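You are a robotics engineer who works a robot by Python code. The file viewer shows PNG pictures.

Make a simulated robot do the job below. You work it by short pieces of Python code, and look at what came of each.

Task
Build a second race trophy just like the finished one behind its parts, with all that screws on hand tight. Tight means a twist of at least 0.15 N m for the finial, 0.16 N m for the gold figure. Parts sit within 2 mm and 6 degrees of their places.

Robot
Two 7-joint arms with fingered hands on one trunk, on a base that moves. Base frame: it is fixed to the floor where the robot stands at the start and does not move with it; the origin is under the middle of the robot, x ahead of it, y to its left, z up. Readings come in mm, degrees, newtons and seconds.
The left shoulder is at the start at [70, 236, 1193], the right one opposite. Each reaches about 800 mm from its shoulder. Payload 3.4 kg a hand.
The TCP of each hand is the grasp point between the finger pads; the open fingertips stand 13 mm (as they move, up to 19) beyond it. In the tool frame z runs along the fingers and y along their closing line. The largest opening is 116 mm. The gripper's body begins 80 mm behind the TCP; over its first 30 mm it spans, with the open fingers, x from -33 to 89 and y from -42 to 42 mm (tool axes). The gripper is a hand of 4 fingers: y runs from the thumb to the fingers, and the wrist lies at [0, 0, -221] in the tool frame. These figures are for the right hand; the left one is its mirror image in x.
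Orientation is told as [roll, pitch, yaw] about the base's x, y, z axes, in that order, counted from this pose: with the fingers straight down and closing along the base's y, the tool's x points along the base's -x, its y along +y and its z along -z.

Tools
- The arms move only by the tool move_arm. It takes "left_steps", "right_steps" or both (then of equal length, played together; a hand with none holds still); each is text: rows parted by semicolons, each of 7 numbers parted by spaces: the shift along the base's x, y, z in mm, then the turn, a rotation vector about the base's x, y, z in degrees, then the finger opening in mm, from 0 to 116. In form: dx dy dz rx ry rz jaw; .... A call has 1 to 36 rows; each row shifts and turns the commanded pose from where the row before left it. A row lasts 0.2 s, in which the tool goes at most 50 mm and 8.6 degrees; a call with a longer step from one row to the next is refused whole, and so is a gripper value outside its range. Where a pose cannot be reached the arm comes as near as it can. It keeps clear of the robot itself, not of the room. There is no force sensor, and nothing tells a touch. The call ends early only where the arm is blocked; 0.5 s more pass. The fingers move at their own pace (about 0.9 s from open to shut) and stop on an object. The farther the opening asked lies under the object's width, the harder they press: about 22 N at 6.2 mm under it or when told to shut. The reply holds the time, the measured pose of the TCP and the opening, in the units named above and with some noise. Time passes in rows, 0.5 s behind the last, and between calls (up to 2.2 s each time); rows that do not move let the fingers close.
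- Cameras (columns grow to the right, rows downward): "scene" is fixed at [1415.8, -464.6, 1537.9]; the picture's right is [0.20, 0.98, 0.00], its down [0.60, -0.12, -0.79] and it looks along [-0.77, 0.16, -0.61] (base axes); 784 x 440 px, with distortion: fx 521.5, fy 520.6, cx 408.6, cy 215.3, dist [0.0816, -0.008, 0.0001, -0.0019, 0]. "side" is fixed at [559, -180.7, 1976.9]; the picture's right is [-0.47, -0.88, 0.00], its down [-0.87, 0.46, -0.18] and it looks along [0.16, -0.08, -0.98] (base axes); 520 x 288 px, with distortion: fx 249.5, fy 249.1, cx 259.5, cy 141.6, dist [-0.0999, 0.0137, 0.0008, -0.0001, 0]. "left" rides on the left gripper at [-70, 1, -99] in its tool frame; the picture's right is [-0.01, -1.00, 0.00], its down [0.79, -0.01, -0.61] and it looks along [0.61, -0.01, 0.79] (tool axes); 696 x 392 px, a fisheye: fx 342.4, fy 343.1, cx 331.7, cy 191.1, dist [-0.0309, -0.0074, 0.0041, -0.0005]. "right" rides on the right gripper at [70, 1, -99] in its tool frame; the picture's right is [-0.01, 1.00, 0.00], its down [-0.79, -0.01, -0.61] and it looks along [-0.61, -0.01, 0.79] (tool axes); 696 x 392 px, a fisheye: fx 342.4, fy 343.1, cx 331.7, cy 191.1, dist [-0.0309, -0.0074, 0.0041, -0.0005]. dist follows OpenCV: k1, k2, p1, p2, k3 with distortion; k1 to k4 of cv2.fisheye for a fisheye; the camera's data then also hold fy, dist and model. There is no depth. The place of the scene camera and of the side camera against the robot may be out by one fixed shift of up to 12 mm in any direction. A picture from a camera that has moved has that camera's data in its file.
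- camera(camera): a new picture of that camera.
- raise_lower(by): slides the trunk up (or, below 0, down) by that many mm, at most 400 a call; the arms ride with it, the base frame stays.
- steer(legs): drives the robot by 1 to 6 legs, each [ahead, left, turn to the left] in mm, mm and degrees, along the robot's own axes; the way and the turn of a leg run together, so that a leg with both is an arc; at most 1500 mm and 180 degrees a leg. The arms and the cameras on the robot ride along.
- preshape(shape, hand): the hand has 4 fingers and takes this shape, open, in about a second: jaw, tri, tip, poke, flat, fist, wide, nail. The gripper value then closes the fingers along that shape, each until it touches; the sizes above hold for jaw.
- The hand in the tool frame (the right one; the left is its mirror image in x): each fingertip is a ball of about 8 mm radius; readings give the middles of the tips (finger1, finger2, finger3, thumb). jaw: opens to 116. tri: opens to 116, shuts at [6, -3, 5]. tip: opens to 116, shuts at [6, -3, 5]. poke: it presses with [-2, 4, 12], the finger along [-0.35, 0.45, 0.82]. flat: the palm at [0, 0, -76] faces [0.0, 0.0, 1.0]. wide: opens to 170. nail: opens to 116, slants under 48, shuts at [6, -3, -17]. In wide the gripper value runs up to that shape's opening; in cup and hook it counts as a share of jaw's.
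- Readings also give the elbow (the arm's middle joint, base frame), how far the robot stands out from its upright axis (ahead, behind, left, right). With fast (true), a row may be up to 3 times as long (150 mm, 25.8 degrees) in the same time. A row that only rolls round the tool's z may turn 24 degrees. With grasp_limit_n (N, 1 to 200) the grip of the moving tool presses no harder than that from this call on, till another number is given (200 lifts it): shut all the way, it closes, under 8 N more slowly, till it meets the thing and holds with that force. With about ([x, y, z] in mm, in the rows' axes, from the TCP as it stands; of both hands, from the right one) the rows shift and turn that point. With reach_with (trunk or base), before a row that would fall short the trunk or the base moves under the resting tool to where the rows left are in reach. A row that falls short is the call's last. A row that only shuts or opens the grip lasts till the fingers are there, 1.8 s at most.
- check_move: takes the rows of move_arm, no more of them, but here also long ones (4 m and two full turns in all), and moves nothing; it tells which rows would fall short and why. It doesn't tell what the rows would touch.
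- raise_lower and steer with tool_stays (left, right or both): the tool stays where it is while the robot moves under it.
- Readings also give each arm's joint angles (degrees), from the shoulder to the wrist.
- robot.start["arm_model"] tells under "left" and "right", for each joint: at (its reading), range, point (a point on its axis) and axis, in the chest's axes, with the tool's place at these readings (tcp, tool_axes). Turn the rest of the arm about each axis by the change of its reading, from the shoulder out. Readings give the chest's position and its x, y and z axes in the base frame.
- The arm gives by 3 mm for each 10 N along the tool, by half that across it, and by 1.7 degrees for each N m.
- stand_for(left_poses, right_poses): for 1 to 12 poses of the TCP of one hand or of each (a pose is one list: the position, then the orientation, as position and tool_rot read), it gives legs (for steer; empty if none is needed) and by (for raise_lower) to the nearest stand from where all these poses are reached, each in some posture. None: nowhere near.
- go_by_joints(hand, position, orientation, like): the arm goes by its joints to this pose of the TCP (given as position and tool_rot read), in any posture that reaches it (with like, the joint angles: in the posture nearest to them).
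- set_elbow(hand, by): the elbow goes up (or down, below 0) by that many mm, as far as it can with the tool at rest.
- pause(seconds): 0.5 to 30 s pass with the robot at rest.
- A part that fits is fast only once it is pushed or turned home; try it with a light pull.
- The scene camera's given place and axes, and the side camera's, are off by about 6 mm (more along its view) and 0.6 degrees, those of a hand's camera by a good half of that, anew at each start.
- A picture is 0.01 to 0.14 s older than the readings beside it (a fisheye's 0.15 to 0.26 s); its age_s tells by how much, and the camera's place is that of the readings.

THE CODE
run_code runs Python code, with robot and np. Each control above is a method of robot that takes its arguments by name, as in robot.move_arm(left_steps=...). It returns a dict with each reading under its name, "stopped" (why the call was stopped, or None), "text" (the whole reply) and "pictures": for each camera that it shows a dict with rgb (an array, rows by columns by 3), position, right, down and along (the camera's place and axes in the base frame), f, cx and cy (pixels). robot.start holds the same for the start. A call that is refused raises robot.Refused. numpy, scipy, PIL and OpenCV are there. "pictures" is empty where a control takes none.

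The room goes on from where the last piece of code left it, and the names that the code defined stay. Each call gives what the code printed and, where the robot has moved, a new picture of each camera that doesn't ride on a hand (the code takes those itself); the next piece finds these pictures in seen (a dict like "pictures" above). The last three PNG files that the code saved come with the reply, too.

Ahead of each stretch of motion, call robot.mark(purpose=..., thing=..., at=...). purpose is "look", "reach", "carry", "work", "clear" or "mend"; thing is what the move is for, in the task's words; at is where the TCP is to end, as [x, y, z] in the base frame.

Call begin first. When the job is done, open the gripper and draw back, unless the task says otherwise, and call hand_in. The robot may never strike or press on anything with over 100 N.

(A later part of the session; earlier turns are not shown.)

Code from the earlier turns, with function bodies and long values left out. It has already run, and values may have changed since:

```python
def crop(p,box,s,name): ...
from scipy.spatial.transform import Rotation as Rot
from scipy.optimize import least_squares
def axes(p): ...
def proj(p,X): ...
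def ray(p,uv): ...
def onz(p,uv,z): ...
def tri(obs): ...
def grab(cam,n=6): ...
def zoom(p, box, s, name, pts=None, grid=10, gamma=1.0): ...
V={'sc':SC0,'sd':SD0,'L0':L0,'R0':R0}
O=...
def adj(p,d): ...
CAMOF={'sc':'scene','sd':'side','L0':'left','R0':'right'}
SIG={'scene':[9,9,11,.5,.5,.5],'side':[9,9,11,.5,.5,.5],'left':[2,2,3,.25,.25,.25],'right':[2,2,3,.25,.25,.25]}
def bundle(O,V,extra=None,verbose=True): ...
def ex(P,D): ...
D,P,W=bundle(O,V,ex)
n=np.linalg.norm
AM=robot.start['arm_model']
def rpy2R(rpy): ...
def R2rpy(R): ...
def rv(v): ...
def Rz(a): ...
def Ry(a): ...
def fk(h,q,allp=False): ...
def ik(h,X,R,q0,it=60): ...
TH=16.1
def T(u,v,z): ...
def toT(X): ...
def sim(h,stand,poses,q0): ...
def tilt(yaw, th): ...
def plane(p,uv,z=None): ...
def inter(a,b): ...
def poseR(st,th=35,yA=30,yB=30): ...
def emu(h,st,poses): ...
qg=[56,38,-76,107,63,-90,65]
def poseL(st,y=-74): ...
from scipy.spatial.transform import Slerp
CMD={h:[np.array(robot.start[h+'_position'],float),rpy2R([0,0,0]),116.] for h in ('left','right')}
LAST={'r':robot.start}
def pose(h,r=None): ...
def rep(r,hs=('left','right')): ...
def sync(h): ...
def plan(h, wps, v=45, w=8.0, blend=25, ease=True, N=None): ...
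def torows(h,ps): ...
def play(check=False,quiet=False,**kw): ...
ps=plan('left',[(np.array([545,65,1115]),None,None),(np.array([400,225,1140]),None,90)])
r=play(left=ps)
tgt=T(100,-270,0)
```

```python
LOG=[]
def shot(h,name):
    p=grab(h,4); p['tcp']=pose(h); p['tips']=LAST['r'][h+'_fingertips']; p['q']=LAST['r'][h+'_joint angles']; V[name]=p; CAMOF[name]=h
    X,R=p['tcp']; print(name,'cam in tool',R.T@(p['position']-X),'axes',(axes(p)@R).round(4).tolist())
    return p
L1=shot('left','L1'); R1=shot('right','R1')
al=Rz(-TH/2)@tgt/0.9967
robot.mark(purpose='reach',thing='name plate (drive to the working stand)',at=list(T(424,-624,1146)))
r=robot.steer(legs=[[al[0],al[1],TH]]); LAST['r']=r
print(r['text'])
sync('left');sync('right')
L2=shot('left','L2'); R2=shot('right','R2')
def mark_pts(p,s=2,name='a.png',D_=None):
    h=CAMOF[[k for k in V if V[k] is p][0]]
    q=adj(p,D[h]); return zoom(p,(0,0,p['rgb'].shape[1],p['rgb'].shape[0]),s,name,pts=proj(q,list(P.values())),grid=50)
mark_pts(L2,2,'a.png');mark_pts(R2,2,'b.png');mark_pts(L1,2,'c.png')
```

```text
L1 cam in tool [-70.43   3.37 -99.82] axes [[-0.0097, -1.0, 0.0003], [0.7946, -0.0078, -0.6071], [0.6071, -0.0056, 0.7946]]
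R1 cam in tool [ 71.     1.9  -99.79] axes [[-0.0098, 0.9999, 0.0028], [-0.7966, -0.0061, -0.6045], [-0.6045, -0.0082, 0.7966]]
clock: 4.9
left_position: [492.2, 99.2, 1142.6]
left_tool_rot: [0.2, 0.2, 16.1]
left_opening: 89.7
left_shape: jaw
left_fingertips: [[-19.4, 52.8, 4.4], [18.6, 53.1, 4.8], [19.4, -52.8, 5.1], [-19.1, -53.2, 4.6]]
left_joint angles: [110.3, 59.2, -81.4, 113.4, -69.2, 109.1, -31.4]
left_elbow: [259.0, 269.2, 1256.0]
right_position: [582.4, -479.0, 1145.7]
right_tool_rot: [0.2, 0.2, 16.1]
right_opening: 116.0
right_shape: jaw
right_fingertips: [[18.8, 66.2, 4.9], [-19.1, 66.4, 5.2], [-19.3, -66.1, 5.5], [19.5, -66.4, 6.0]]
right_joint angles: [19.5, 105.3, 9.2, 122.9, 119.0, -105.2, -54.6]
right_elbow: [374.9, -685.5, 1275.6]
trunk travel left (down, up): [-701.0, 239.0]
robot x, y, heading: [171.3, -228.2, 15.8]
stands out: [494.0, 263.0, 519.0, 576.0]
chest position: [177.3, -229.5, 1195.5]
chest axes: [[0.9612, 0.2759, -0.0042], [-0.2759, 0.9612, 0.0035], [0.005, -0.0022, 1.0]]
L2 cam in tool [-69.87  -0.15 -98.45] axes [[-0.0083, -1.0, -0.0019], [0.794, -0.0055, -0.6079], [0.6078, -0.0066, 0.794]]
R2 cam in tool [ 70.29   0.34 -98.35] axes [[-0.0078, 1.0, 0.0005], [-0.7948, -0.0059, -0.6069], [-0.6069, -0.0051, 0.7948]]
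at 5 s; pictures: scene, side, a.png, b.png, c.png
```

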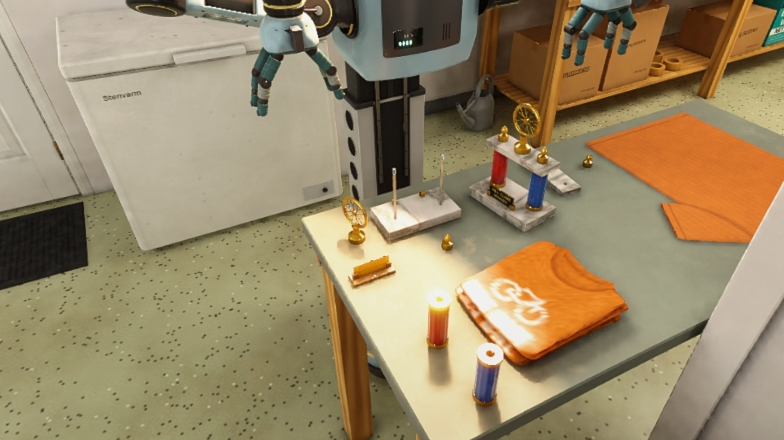

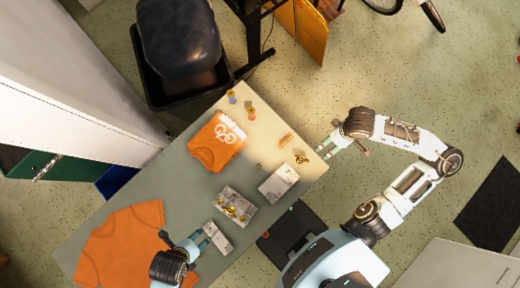

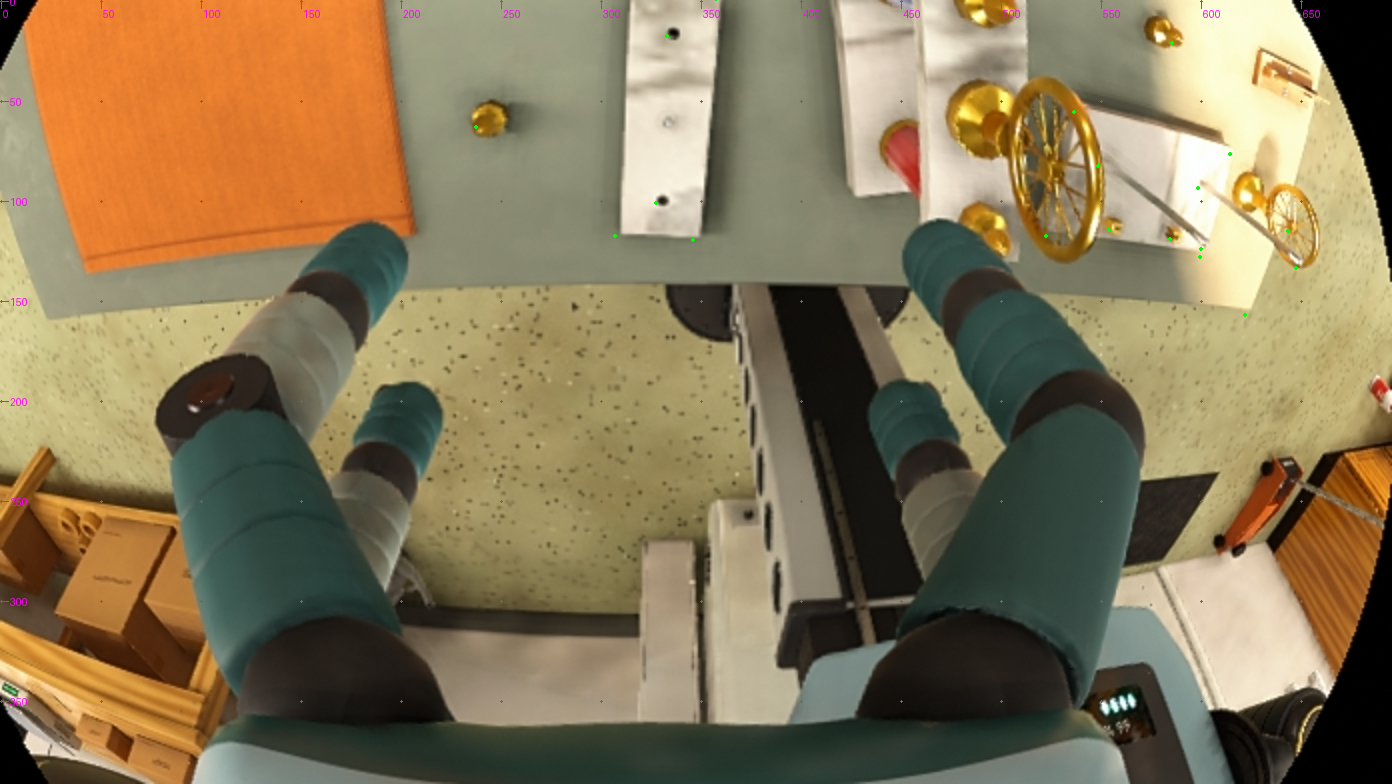

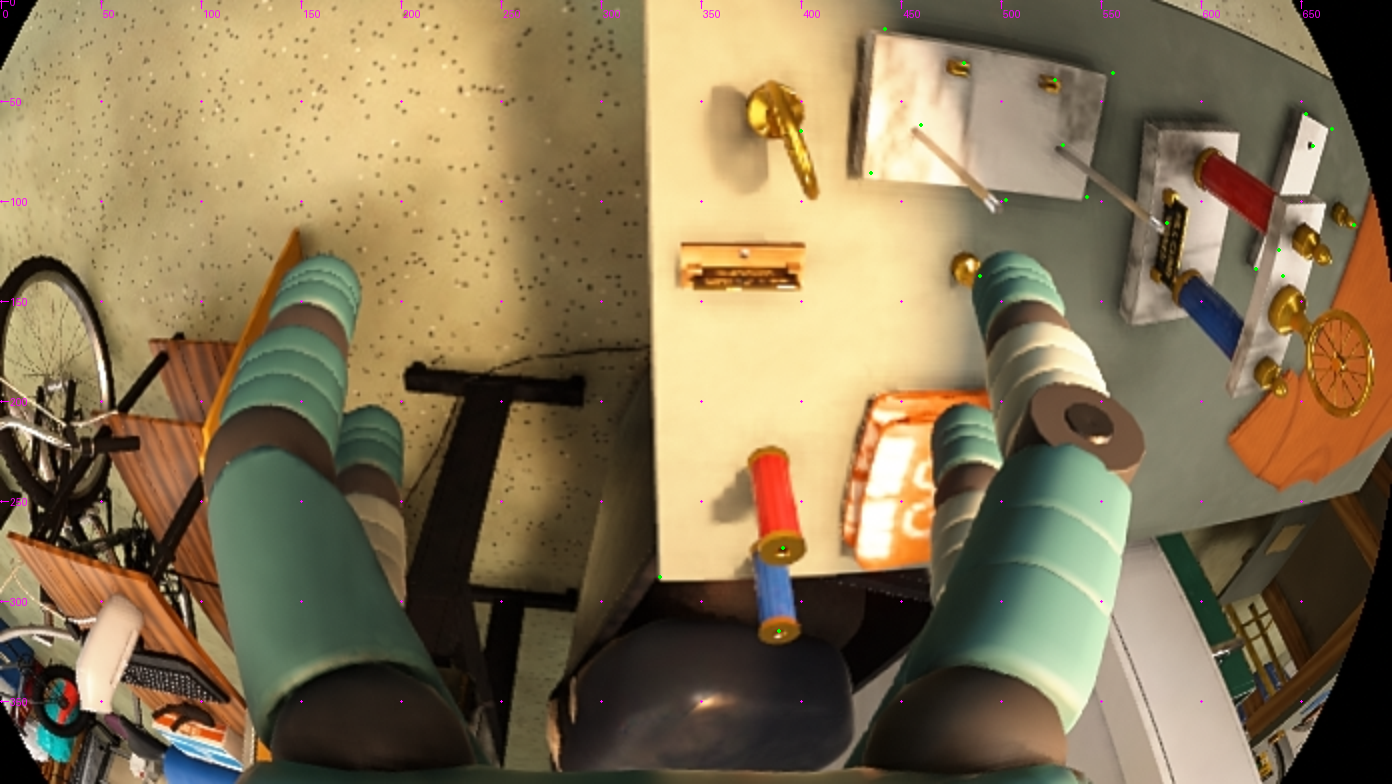

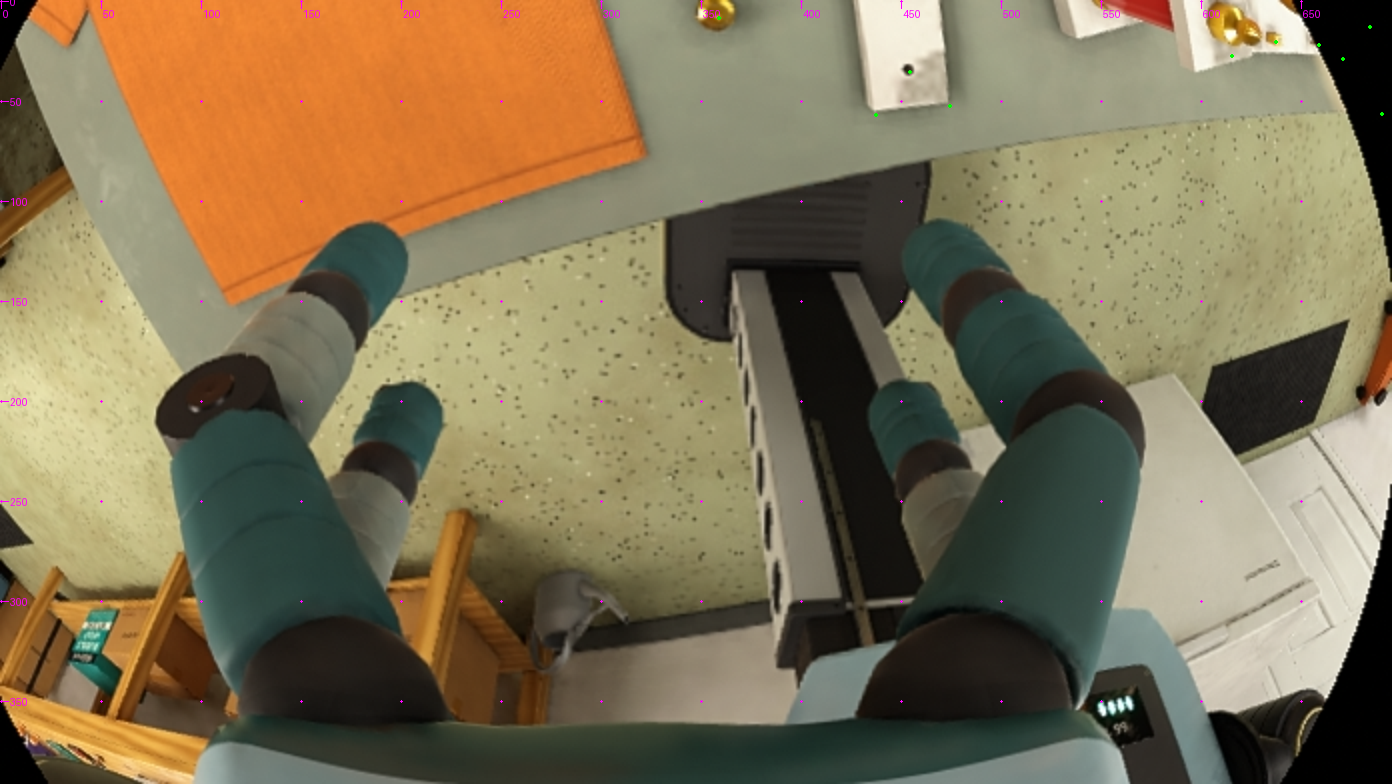

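```python
zoom(R2,(330,30,430,160),10,'a.png',gamma=1.5)
zoom(R2,(420,5,600,125),8,'b.png',gamma=1.3)
zoom(R2,(555,50,696,215),8,'c.png',gamma=1.0)
```

```text
at 5 s; pictures: a.png, b.png, c.png
```

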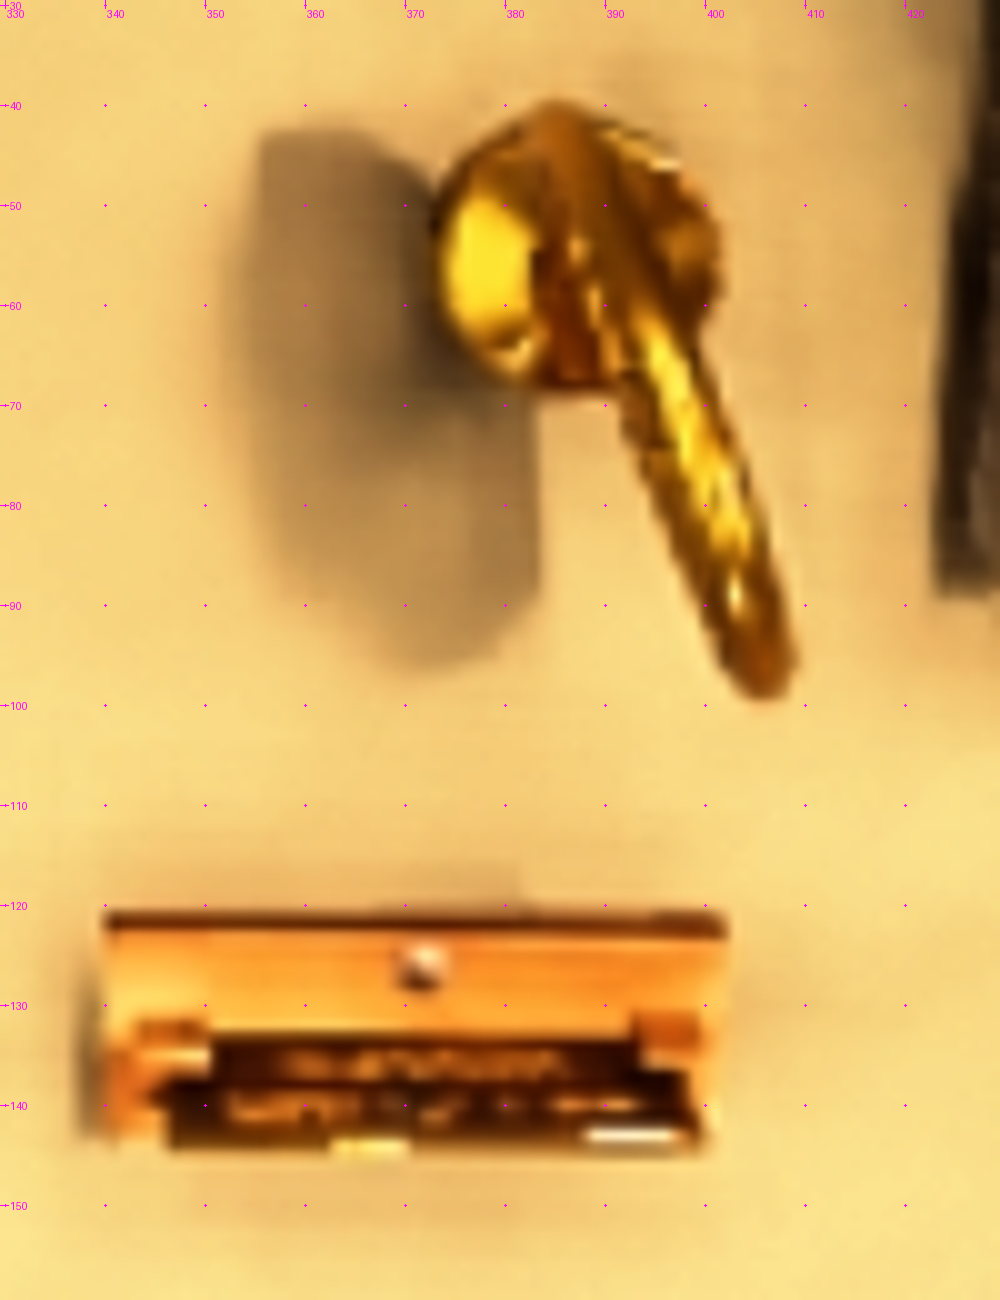

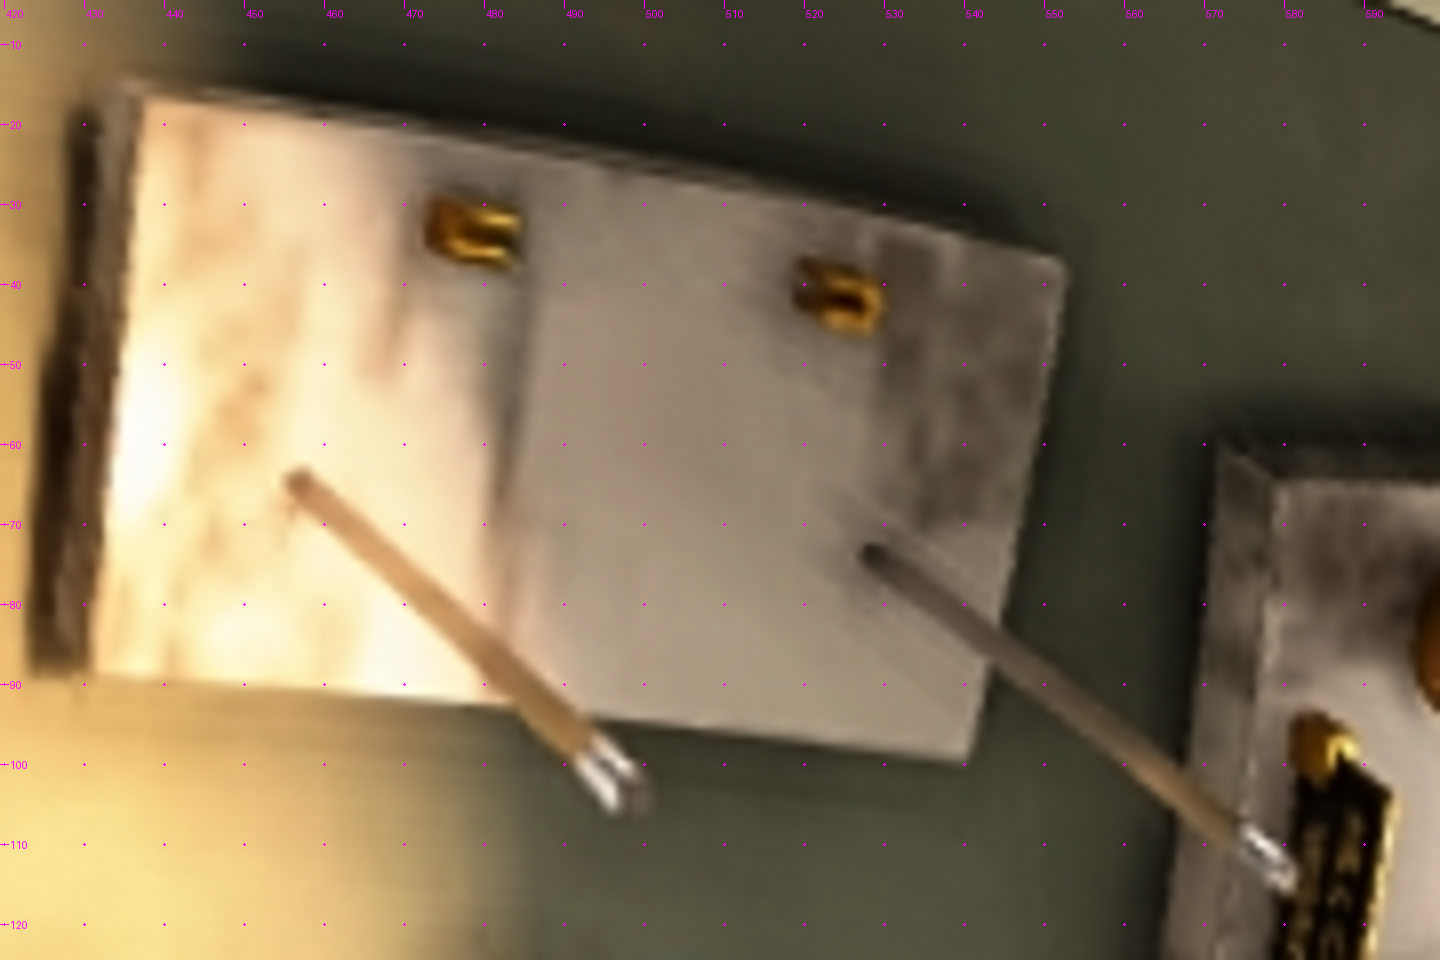

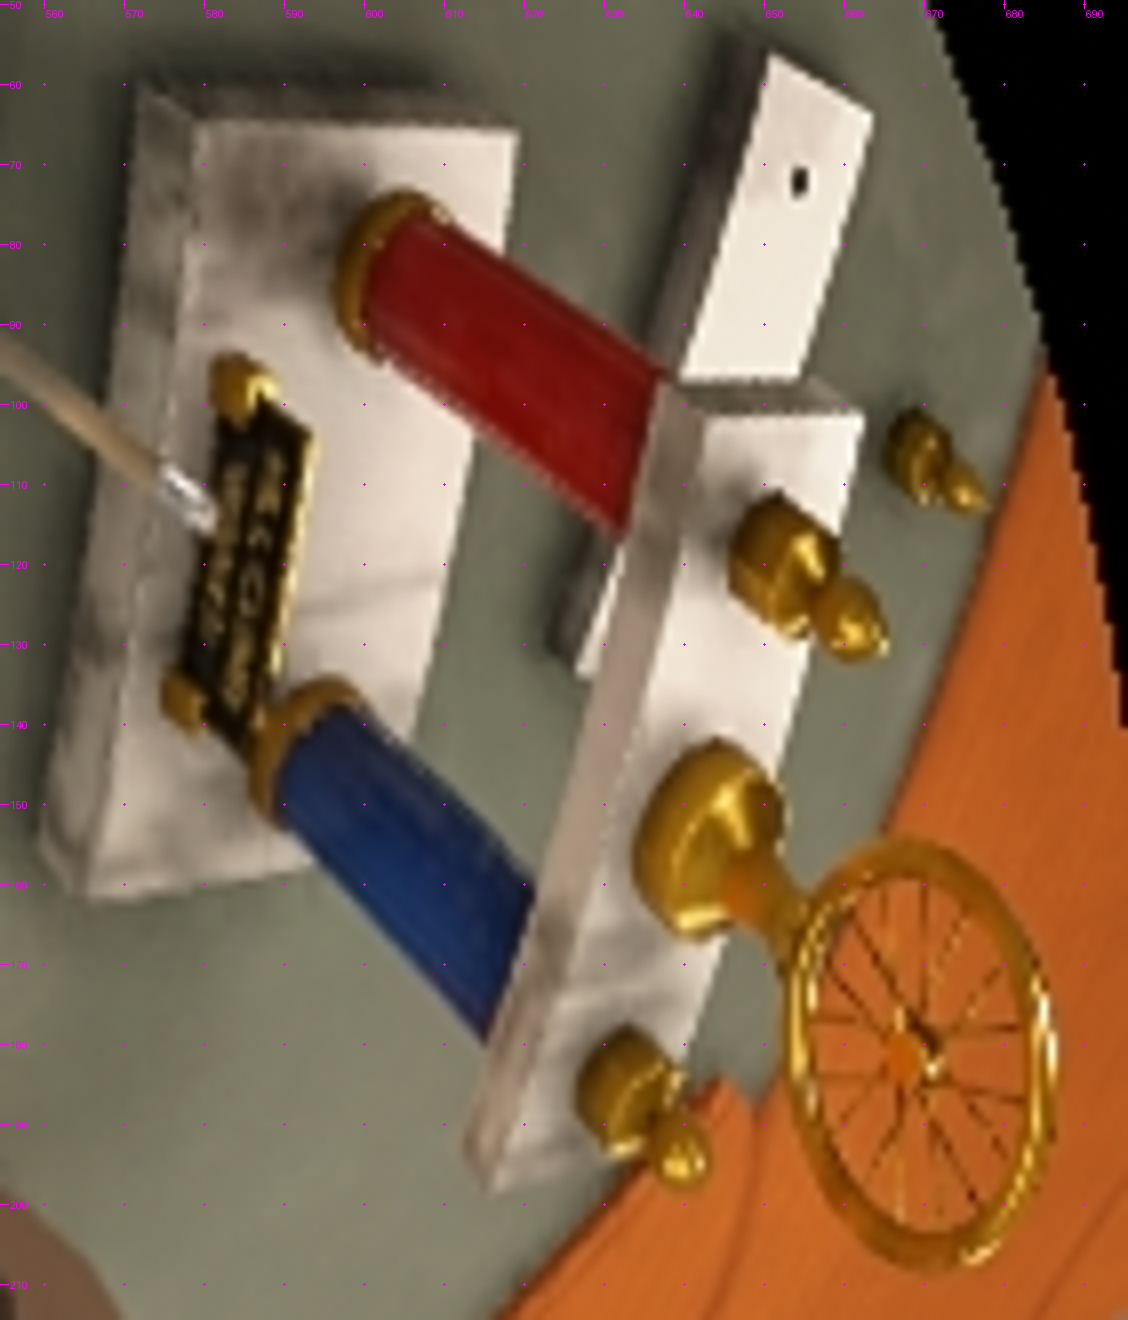

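```python
zoom(L2,(220,0,380,130),8,'a.png',gamma=1.5)
zoom(L2,(520,0,680,165),8,'b.png',gamma=1.5)
zoom(R2,(320,215,420,330),9,'c.png',gamma=1.0)
```

```text
at 5 s; pictures: a.png, b.png, c.png
```

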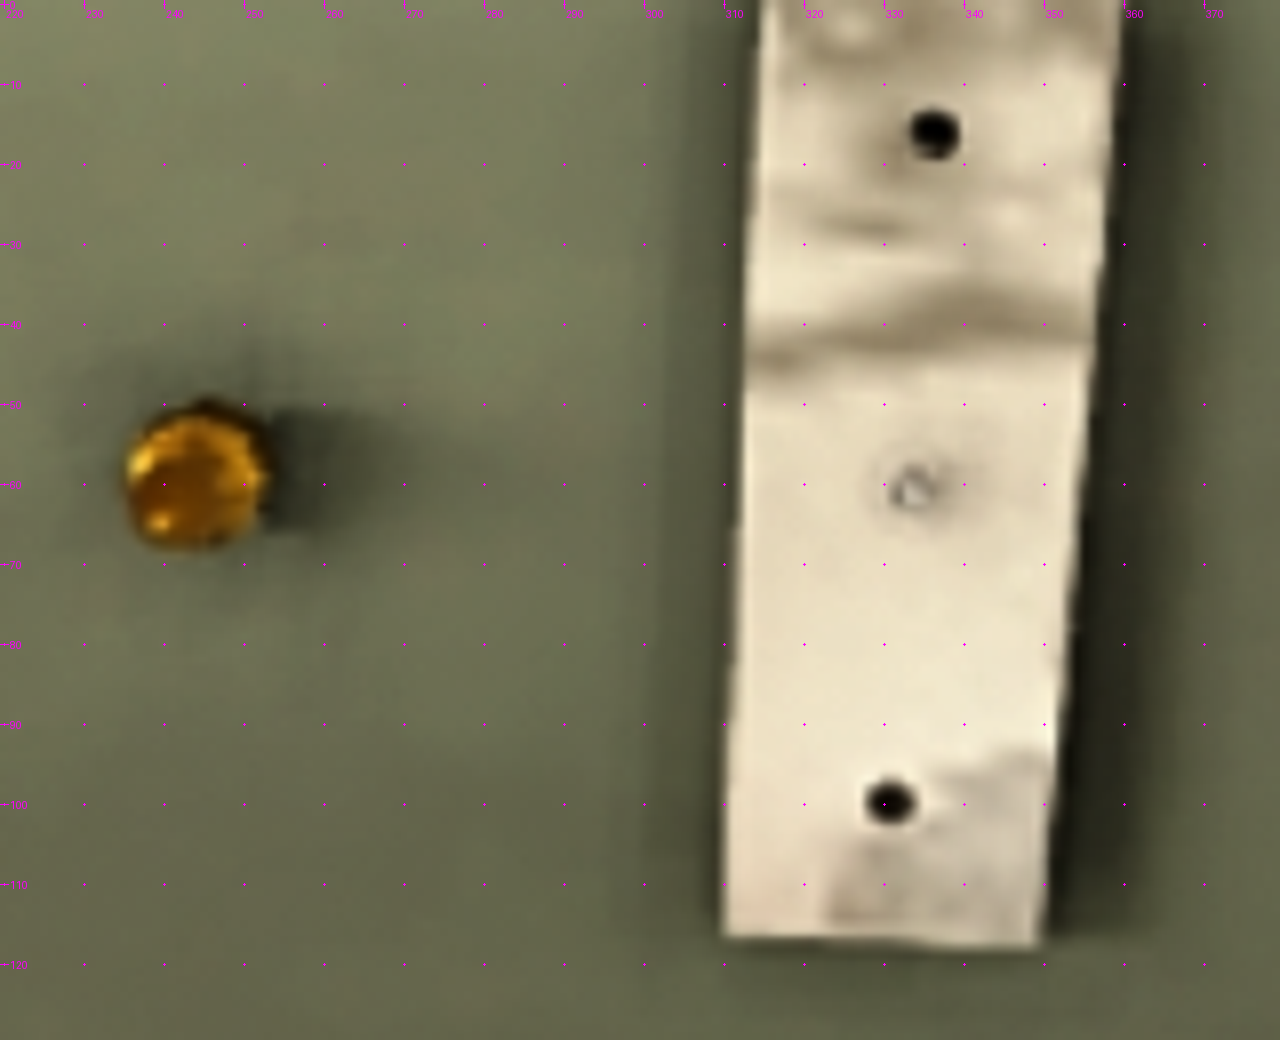

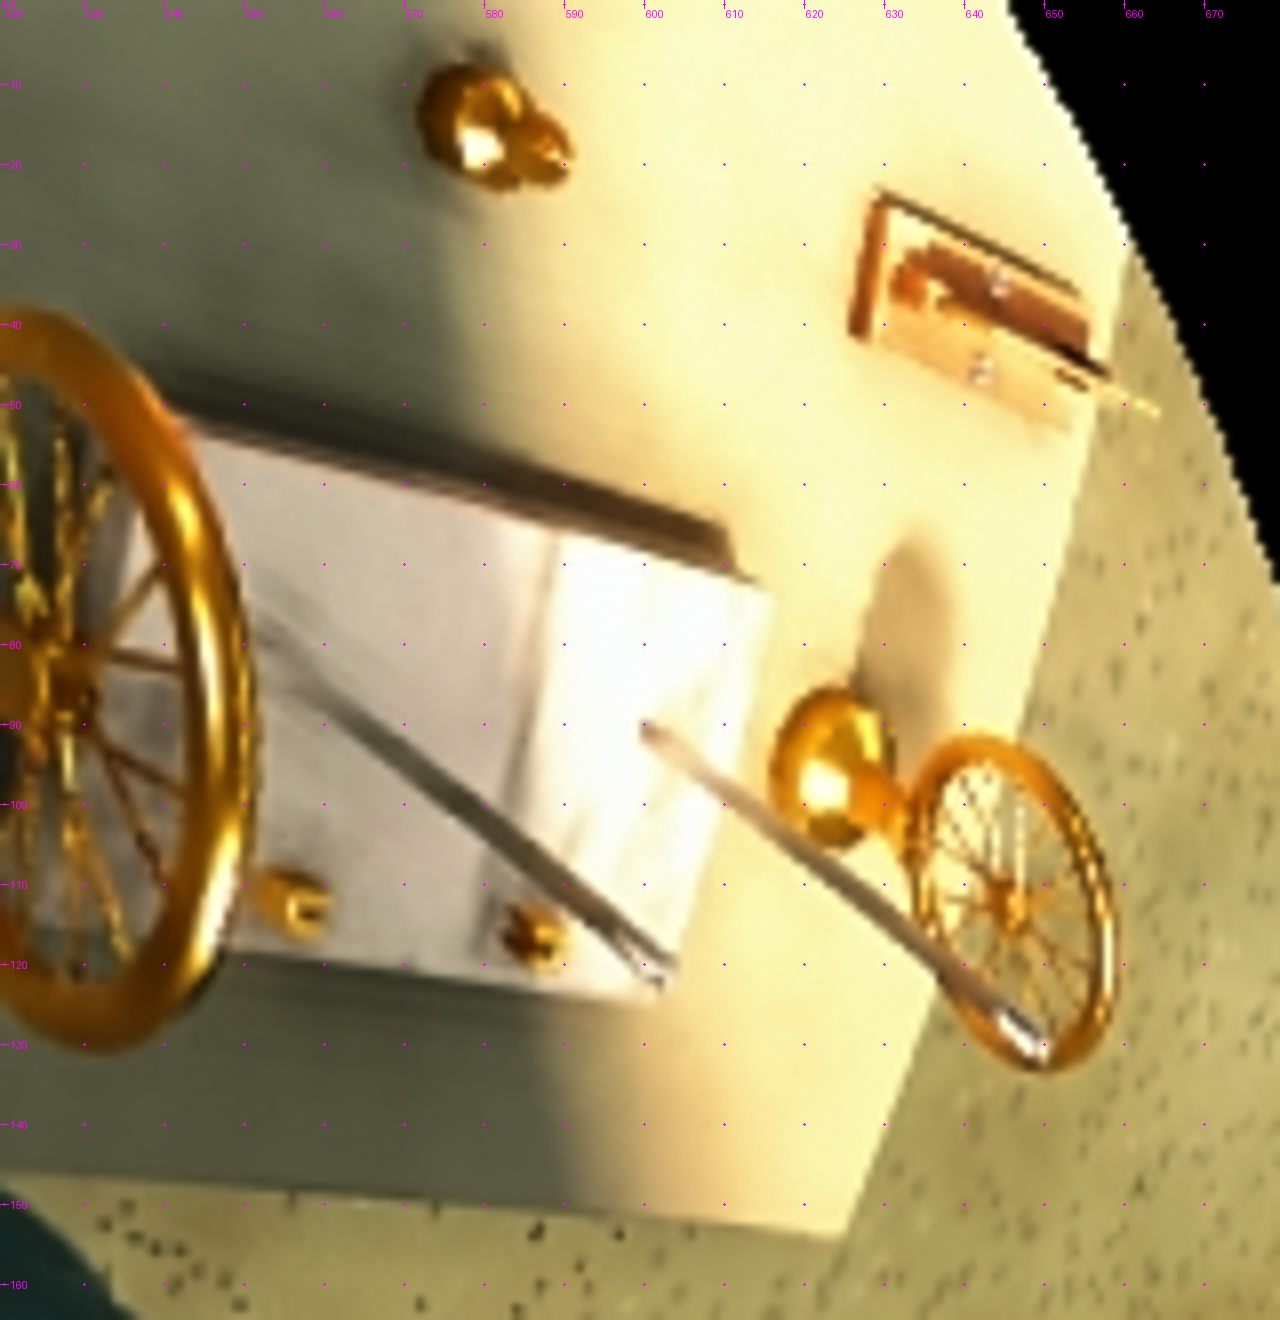

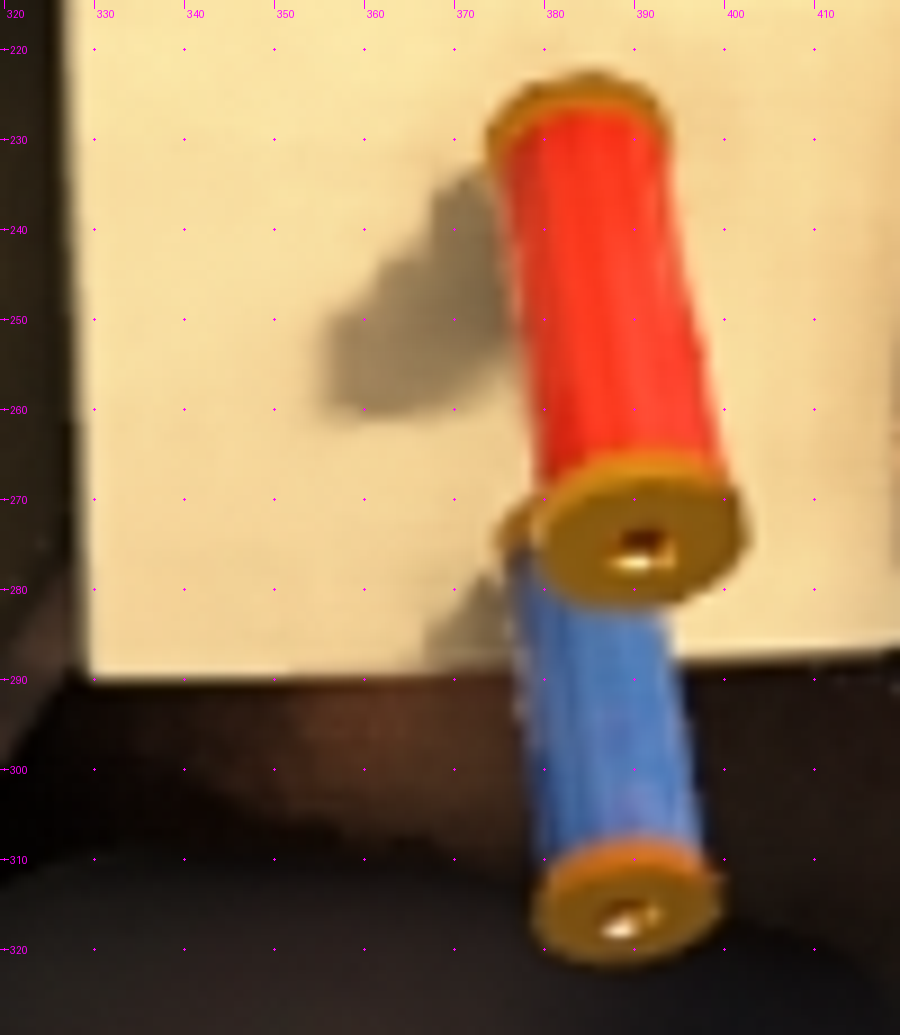

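```python
def add(v,d):
    for k,uv in d.items(): O.setdefault(k,{})[v]=uv
add('R2',{'B1':(437.4,16.3),'B2':(553,37.5),'B3':(540.3,99.8),'B4':(431,88.7),'rBf':(457,64.8),'rAf':(528.5,73.7),'rBt':(498,103.8),'rAt':(580,114),'hN':(654.3,72.1),'T4':(651,56),'T3':(663.7,64),'red':(390.6,274.6),'blue':(388.9,315.7),'tab2':(329.3,289.8),'f2b':(674.8,110.3),
 'pl1':(346,144.5),'pl2':(400.2,145.3),'scr':(371.8,126.2),'mhub':(669.3,181.3),'M1':(578.5,64.3),'M2':(566,162),'Mt1':(642.3,101.3),'Mt2':(616.3,198.3)})
add('L2',{'hF':(336.2,16.2),'hN':(330.7,99.8),'T3':(309.7,116.6),'T4':(349.6,117.9),'B4':(616,73),'B1':(601.3,125),'rBf':(600.5,91.2),'rAt':(602.3,121.3),'rBt':(650,131.3),'hub':(645.3,112.7),'tab1':(625,154.3),'f1b':(587,18.3),'f2b':(241.3,62.3),'pl1':(664.3,51),'scr':(642,45.8),'mhub':(526.3,83.5),'stud':(333.7,60.8)})
add('L0',{'stud':(293.3,130)}); add('R0',{'stud':(591.8,139),'pl1':(294.5,263.5),'pl2':(334,256.5)})
add('sc',{'pl1':(353.3,267),'pl2':(388.2,254.8),'mhub':(525.6,119.6),'M1':(468.7,186.5),'M2':(524.5,223.7),'Mt1':(485.3,139),'Mt2':(541,171)})
STAND={'L0':0,'R0':0,'L1':0,'R1':0,'L2':1,'R2':1}
def shiftw(p,s):
    q=dict(p); A=Rz(s[3]); c=T(450,-400,0); q['position']=A@(p['position']-c)+c+s[:3]
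    for k in ('right','down','along'): q[k]=A@p[k]
    return q
BX={}
def bundle(O,V,extra=None,show=None,sv=(0.7,0.1),views=None):
    cams=list(SIG); vs=[v for v in V if any(v in o for o in O.values()) and (views is None or v in views)]
    names=[k for k in O if sum(v in vs for v in O[k])>1]
    hv=[v for v in vs if v in STAND]; sts=sorted({STAND[v] for v in hv}-{0})
    keys=[('c',c,6) for c in cams]+[('v',v,6) for v in hv]+[('s',s,3) for s in sts]+[('p',k,3) for k in names]
    off={};i=0;x0=[]
    for t,k,m in keys:
        off[t,k]=slice(i,i+m); i+=m
        if (t,k) in BX: x0.append(BX[t,k])
        elif t=='p': x0.append(tri([(V[v],np.array(uv)) for v,uv in O[k].items() if v in vs])[0])
        else: x0.append(np.zeros(m))
    def un(x):
        D={c:x[off['c',c]] for c in cams}; P={k:x[off['p',k]] for k in names}; W={}
        for v in vs:
            d=D[CAMOF[v]]+(x[off['v',v]] if v in hv else 0); W[v]=adj(V[v],d)
            if v in hv and STAND[v]: s=x[off['s',STAND[v]]]; W[v]=shiftw(W[v],np.array([s[0],s[1],0,s[2]]))
        return D,P,W
    NS={v:[k for k in names if v in O[k]] for v in vs}; UV={v:np.array([O[k][v] for k in NS[v]]) for v in vs}
    def res(x):
        D,P,W=un(x); r=[D[c]/SIG[c] for c in cams]
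        r+=[x[off['v',v]]/np.repeat(sv,3) for v in hv]+[x[off['s',s]]/[3,3,.3] for s in sts]
        for v in vs:
            if NS[v]: r.append(((proj(W[v],[P[k] for k in NS[v]])-UV[v])/0.4).ravel())
        if extra: r.append(extra(P,D))
        return np.concatenate(r)
    s=least_squares(res,np.concatenate(x0),loss='soft_l1',f_scale=2,max_nfev=25)
    for kk in off: BX[kk]=s.x[off[kk]]
    D,P,W=un(s.x)
    for kk in off:
        if kk[0]!='p': print(kk,BX[kk])
    for k in names:
        e={v:(proj(W[v],P[k])[0]-uv).round(1).tolist() for v,uv in O[k].items() if v in vs}
        if show is None or k in show or max(n(a) for a in e.values())>1.2: print(k,toT(P[k]),{v:a for v,a in e.items() if n(a)>0.6})
    return D,P,W
def ex(P,D):
    r=[]
    for g in (['B1','B2','B3','B4','rAf','rBf','M1','M2'],['hF','hN','T1','T2','T3','T4'],['red','blue'],['tab1','tab2'],['rAt','rBt'],['pl1','pl2'],['Mt1','Mt2']):
        z=np.array([P[k][2] for k in g if k in P]); r+=list((z-z.mean())/0.3)
    r+=list((P['rAt']-P['rAf'])[:2]/0.3)+list((P['rBt']-P['rBf'])[:2]/0.3)
    return np.array(r)
D,P,W=bundle(O,V,ex)
st=(107,-269.5,1195.5,16.1); print(toT(np.array(LAST['r']['chest position'])))
c=T(*st[:3]); A=Rz(st[3])
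Xh=T(563,-545,960); Rh=rpy2R([0,0,TH-90])
q1,e=ik('right',A.T@(Xh-c),A.T@Rh,[62,55,-72,115,75,-92,50]); print(q1,e)
q0=np.array(LAST['r']['right_joint angles'])
for s in np.linspace(0,1,6):
    X,R=fk('right',q0+(q1-q0)*s); print(toT(A@X+c),R2rpy(A@R))
```

```text
('c', 'scene') [ 6.54 11.58  3.43 -0.25  0.1  -0.01]
('c', 'side') [ 1.01 -0.86  5.59 -0.01 -0.23 -0.28]
('c', 'left') [ 0.71 -0.56 -3.63  0.01  0.04  0.23]
('c', 'right') [ 0.95 -1.19 -1.6  -0.03  0.06 -0.26]
('v', 'L0') [ 0.12 -0.36  0.15  0.02  0.02  0.04]
('v', 'R0') [-0.    0.06 -0.11  0.01 -0.02 -0.1 ]
('v', 'L2') [-0.03  0.29 -0.33 -0.02 -0.02 -0.01]
('v', 'R2') [ 0.12 -0.2   0.02 -0.02  0.03  0.05]
('s', 1) [-4.89  1.87 -0.47]
B1 [ 398.52 -491.4   841.76] {'R2': [0.2, 0.6]}
B2 [ 398.97 -318.57  842.05] {}
B3 [ 494.58 -318.45  842.05] {}
B4 [ 493.76 -490.86  841.59] {'L2': [0.4, 1.0]}
rAf [ 458.53 -349.91  842.06] {'L0': [-0.5, 0.6]}
rBf [ 458.19 -460.63  842.27] {'R0': [0.2, -0.7]}
rAt [ 458.41 -349.84  967.15] {'R0': [0.6, 0.3]}
rBt [ 458.02 -460.55  967.46] {'L2': [-0.1, -0.6]}
hF [513.   -45.57 832.33] {}
hN [403.   -39.   832.28] {}
T1 [539.16 -21.13 832.04] {'sc': [0.1, -1.0], 'R0': [-0.8, 1.1]}
T2 [536.46 -73.61 832.22] {}
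T3 [379.15 -11.57 832.44] {'L0': [-0.7, -0.2]}
T4 [376.52 -63.48 832.31] {}
red [ 759.41 -530.87  917.81] {}
blue [ 881.25 -518.93  917.74] {}
tab1 [ 334.42 -625.09  818.42] {'R0': [-0.2, 0.6], 'sd': [0.1, 0.6]}
tab2 [ 929.84 -627.56  818.49] {}
hub [ 455.62 -547.31  887.4 ] {}
f1b [ 564.66 -395.98  843.19] {}
f2b [461.45  70.31 843.29] {'L0': [0.6, -0.2], 'sd': [-0.3, 0.8]}
clA [ 412.75 -370.94  848.73] {}
clB [ 412.56 -439.72  848.48] {}
pl1 [ 568.16 -600.12  855.4 ] {}
pl2 [ 568.97 -528.2   855.41] {'R0': [0.1, 0.6]}
scr [ 556.61 -563.72  826.01] {}
mhub [ 504.49 -184.31 1027.1 ] {}
M1 [ 429.91 -258.59  841.82] {'sc': [-0.7, -0.1]}
M2 [ 598.52 -226.78  841.94] {}
Mt1 [ 430.44 -224.3   956.84] {}
Mt2 [ 586.15 -196.86  956.87] {'R2': [-0.6, -0.2], 'sc': [0.3, -0.6]}
stud [458.05 -42.72 841.17] {}
[ 106.7  -269.67 1195.5 ]
[ 73.75  61.9  -73.35 106.67  83.51 -94.33  43.43] 0.05219421358504029
[ 425.53 -619.24 1150.44] [ 0.02 -0.17 16.16]
[ 451.45 -632.77 1111.69] [ 5.91  1.37 -7.54]
[ 479.94 -626.66 1067.85] [  7.51   6.07 -27.69]
[ 509.23 -603.93 1025.37] [  4.69   9.02 -45.17]
[ 536.96 -572.95  988.6 ] [  0.69   7.03 -60.49]
[ 562.99 -545.04  959.99] [  0.     0.   -73.91]
at 5 s; pictures: none, as the robot has not moved
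```

```python
CUR={'stand':1}
def soff():
    s=BX.get(('s',CUR['stand']),np.zeros(3)); return np.array([s[0],s[1],0.]),s[2]
C0=T(450,-400,0)
def w2r(X,R=None):
    t,a=soff(); A=Rz(a); Xr=A.T@(np.array(X)-t-C0)+C0
    return Xr if R is None else (Xr,A.T@R)
def r2w(X,R=None):
    t,a=soff(); A=Rz(a); Xw=A@(np.array(X)-C0)+C0+t
    return Xw if R is None else (Xw,A@R)
def down(yawT): return rpy2R([0,0,TH+yawT])
def WP(u,v,z,yawT,j=None):
    X,R=w2r(T(u,v,z),down(yawT)); return (X,R,j)
_shot=shot
def shot(h,name):
    p=_shot(h,name); STAND[name]=CUR['stand']; return p
def est(name):
    p=adj(V[name],D[CAMOF[name]]); s=BX.get(('s',STAND[name]),np.zeros(3)); return shiftw(p,np.array([s[0],s[1],0,s[2]]))
def over(name,fn='a.png',s=2,box=(0,0,696,392),pts=None,**k):
    q=W[name] if name in W else est(name)
    return zoom(V[name],box,s,fn,pts=proj(q,list(P.values()) if pts is None else pts),grid=k.pop('grid',50),**k)
X,R,_=WP(568.6,-564.2,955,-90.6)
robot.mark(purpose='reach',thing='name plate',at=list(WP(568.6,-564.2,852,0)[0]))
r=robot.go_by_joints(hand='right',position=list(X),orientation=list(R2rpy(R)),like=list(q1))
CMD['right'][0]=X;CMD['right'][1]=R; rep(r)
shot('right','R3'); over('R3')
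```

```text
t 7.7 stopped None
left T [ 498.94  -40.14 1142.7 ] rot [0.0, 0.3, 16.0] open 89.7 q [110.3, 58.9, -81.7, 113.4, -69.3, 108.9, -31.2] | meas-cmd [-1.47  1.05  0.1 ] [-0.22  0.04 -0.1 ]
right T [ 574.52 -565.82  955.5 ] rot [-0.1, 0.0, -73.8] open 116.0 q [70.9, 62.2, -69.8, 102.6, 82.1, -94.9, 38.4] | meas-cmd [0.37 0.52 0.5 ] [-0.03  0.1   0.23]
R3 cam in tool [ 69.28   0.07 -98.8 ] axes [[-0.0106, 0.9999, 0.0017], [-0.7948, -0.0074, -0.6069], [-0.6068, -0.0078, 0.7948]]
at 8 s; pictures: scene, side, a.png
```

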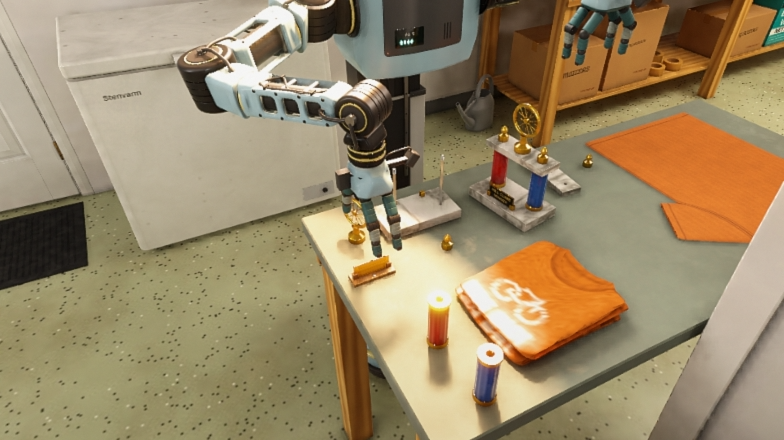

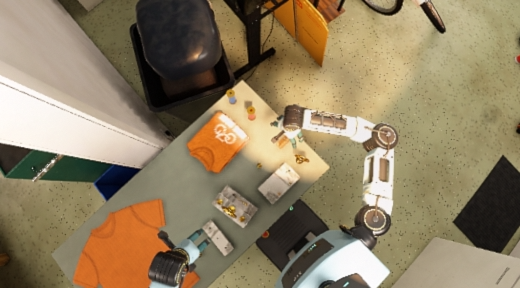

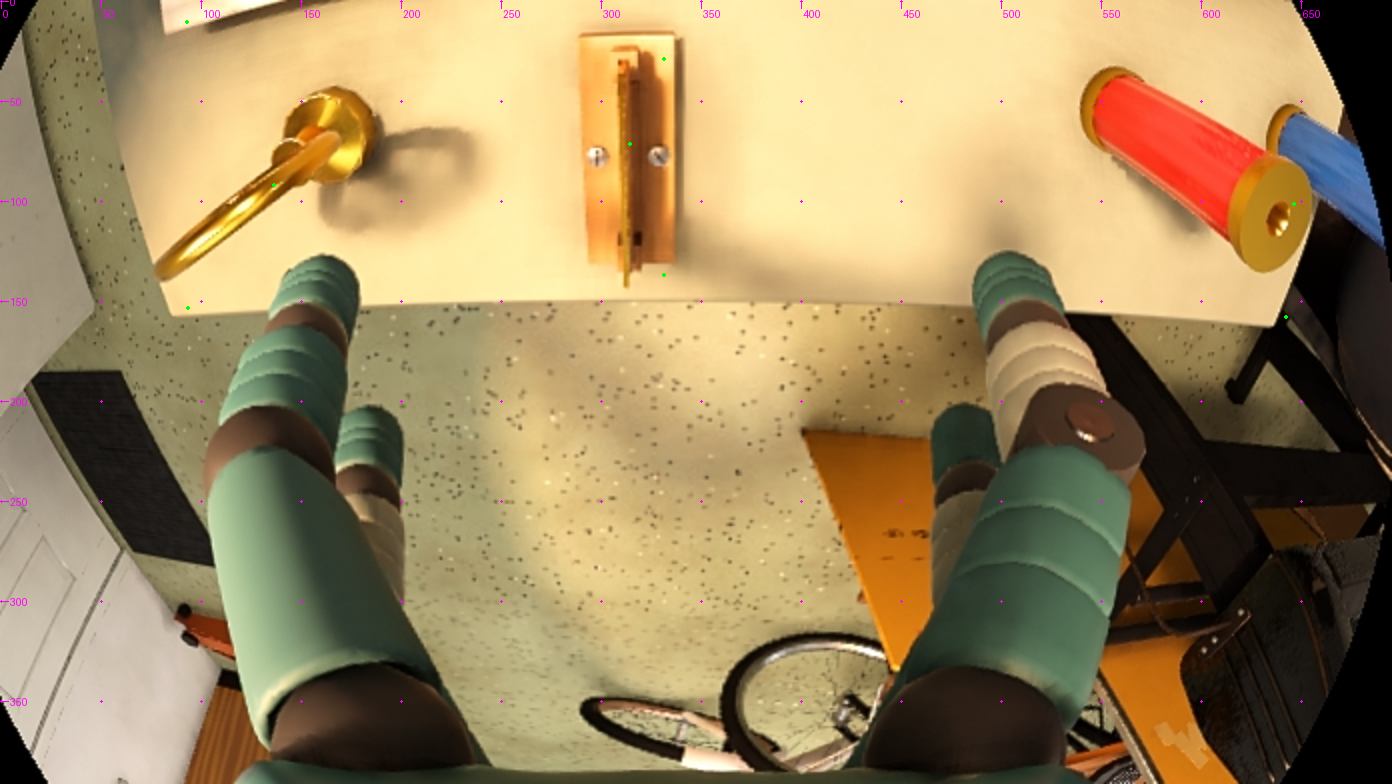

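```python
R3=V['R3']
zoom(R3,(270,5,360,155),9,'a.png',gamma=1.5)
zoom(R3,(60,0,220,165),8,'b.png',gamma=1.5)
zoom(R3,(530,20,696,175),8,'c.png',gamma=1.2)
```

```text
at 8 s; pictures: a.png, b.png, c.png
```

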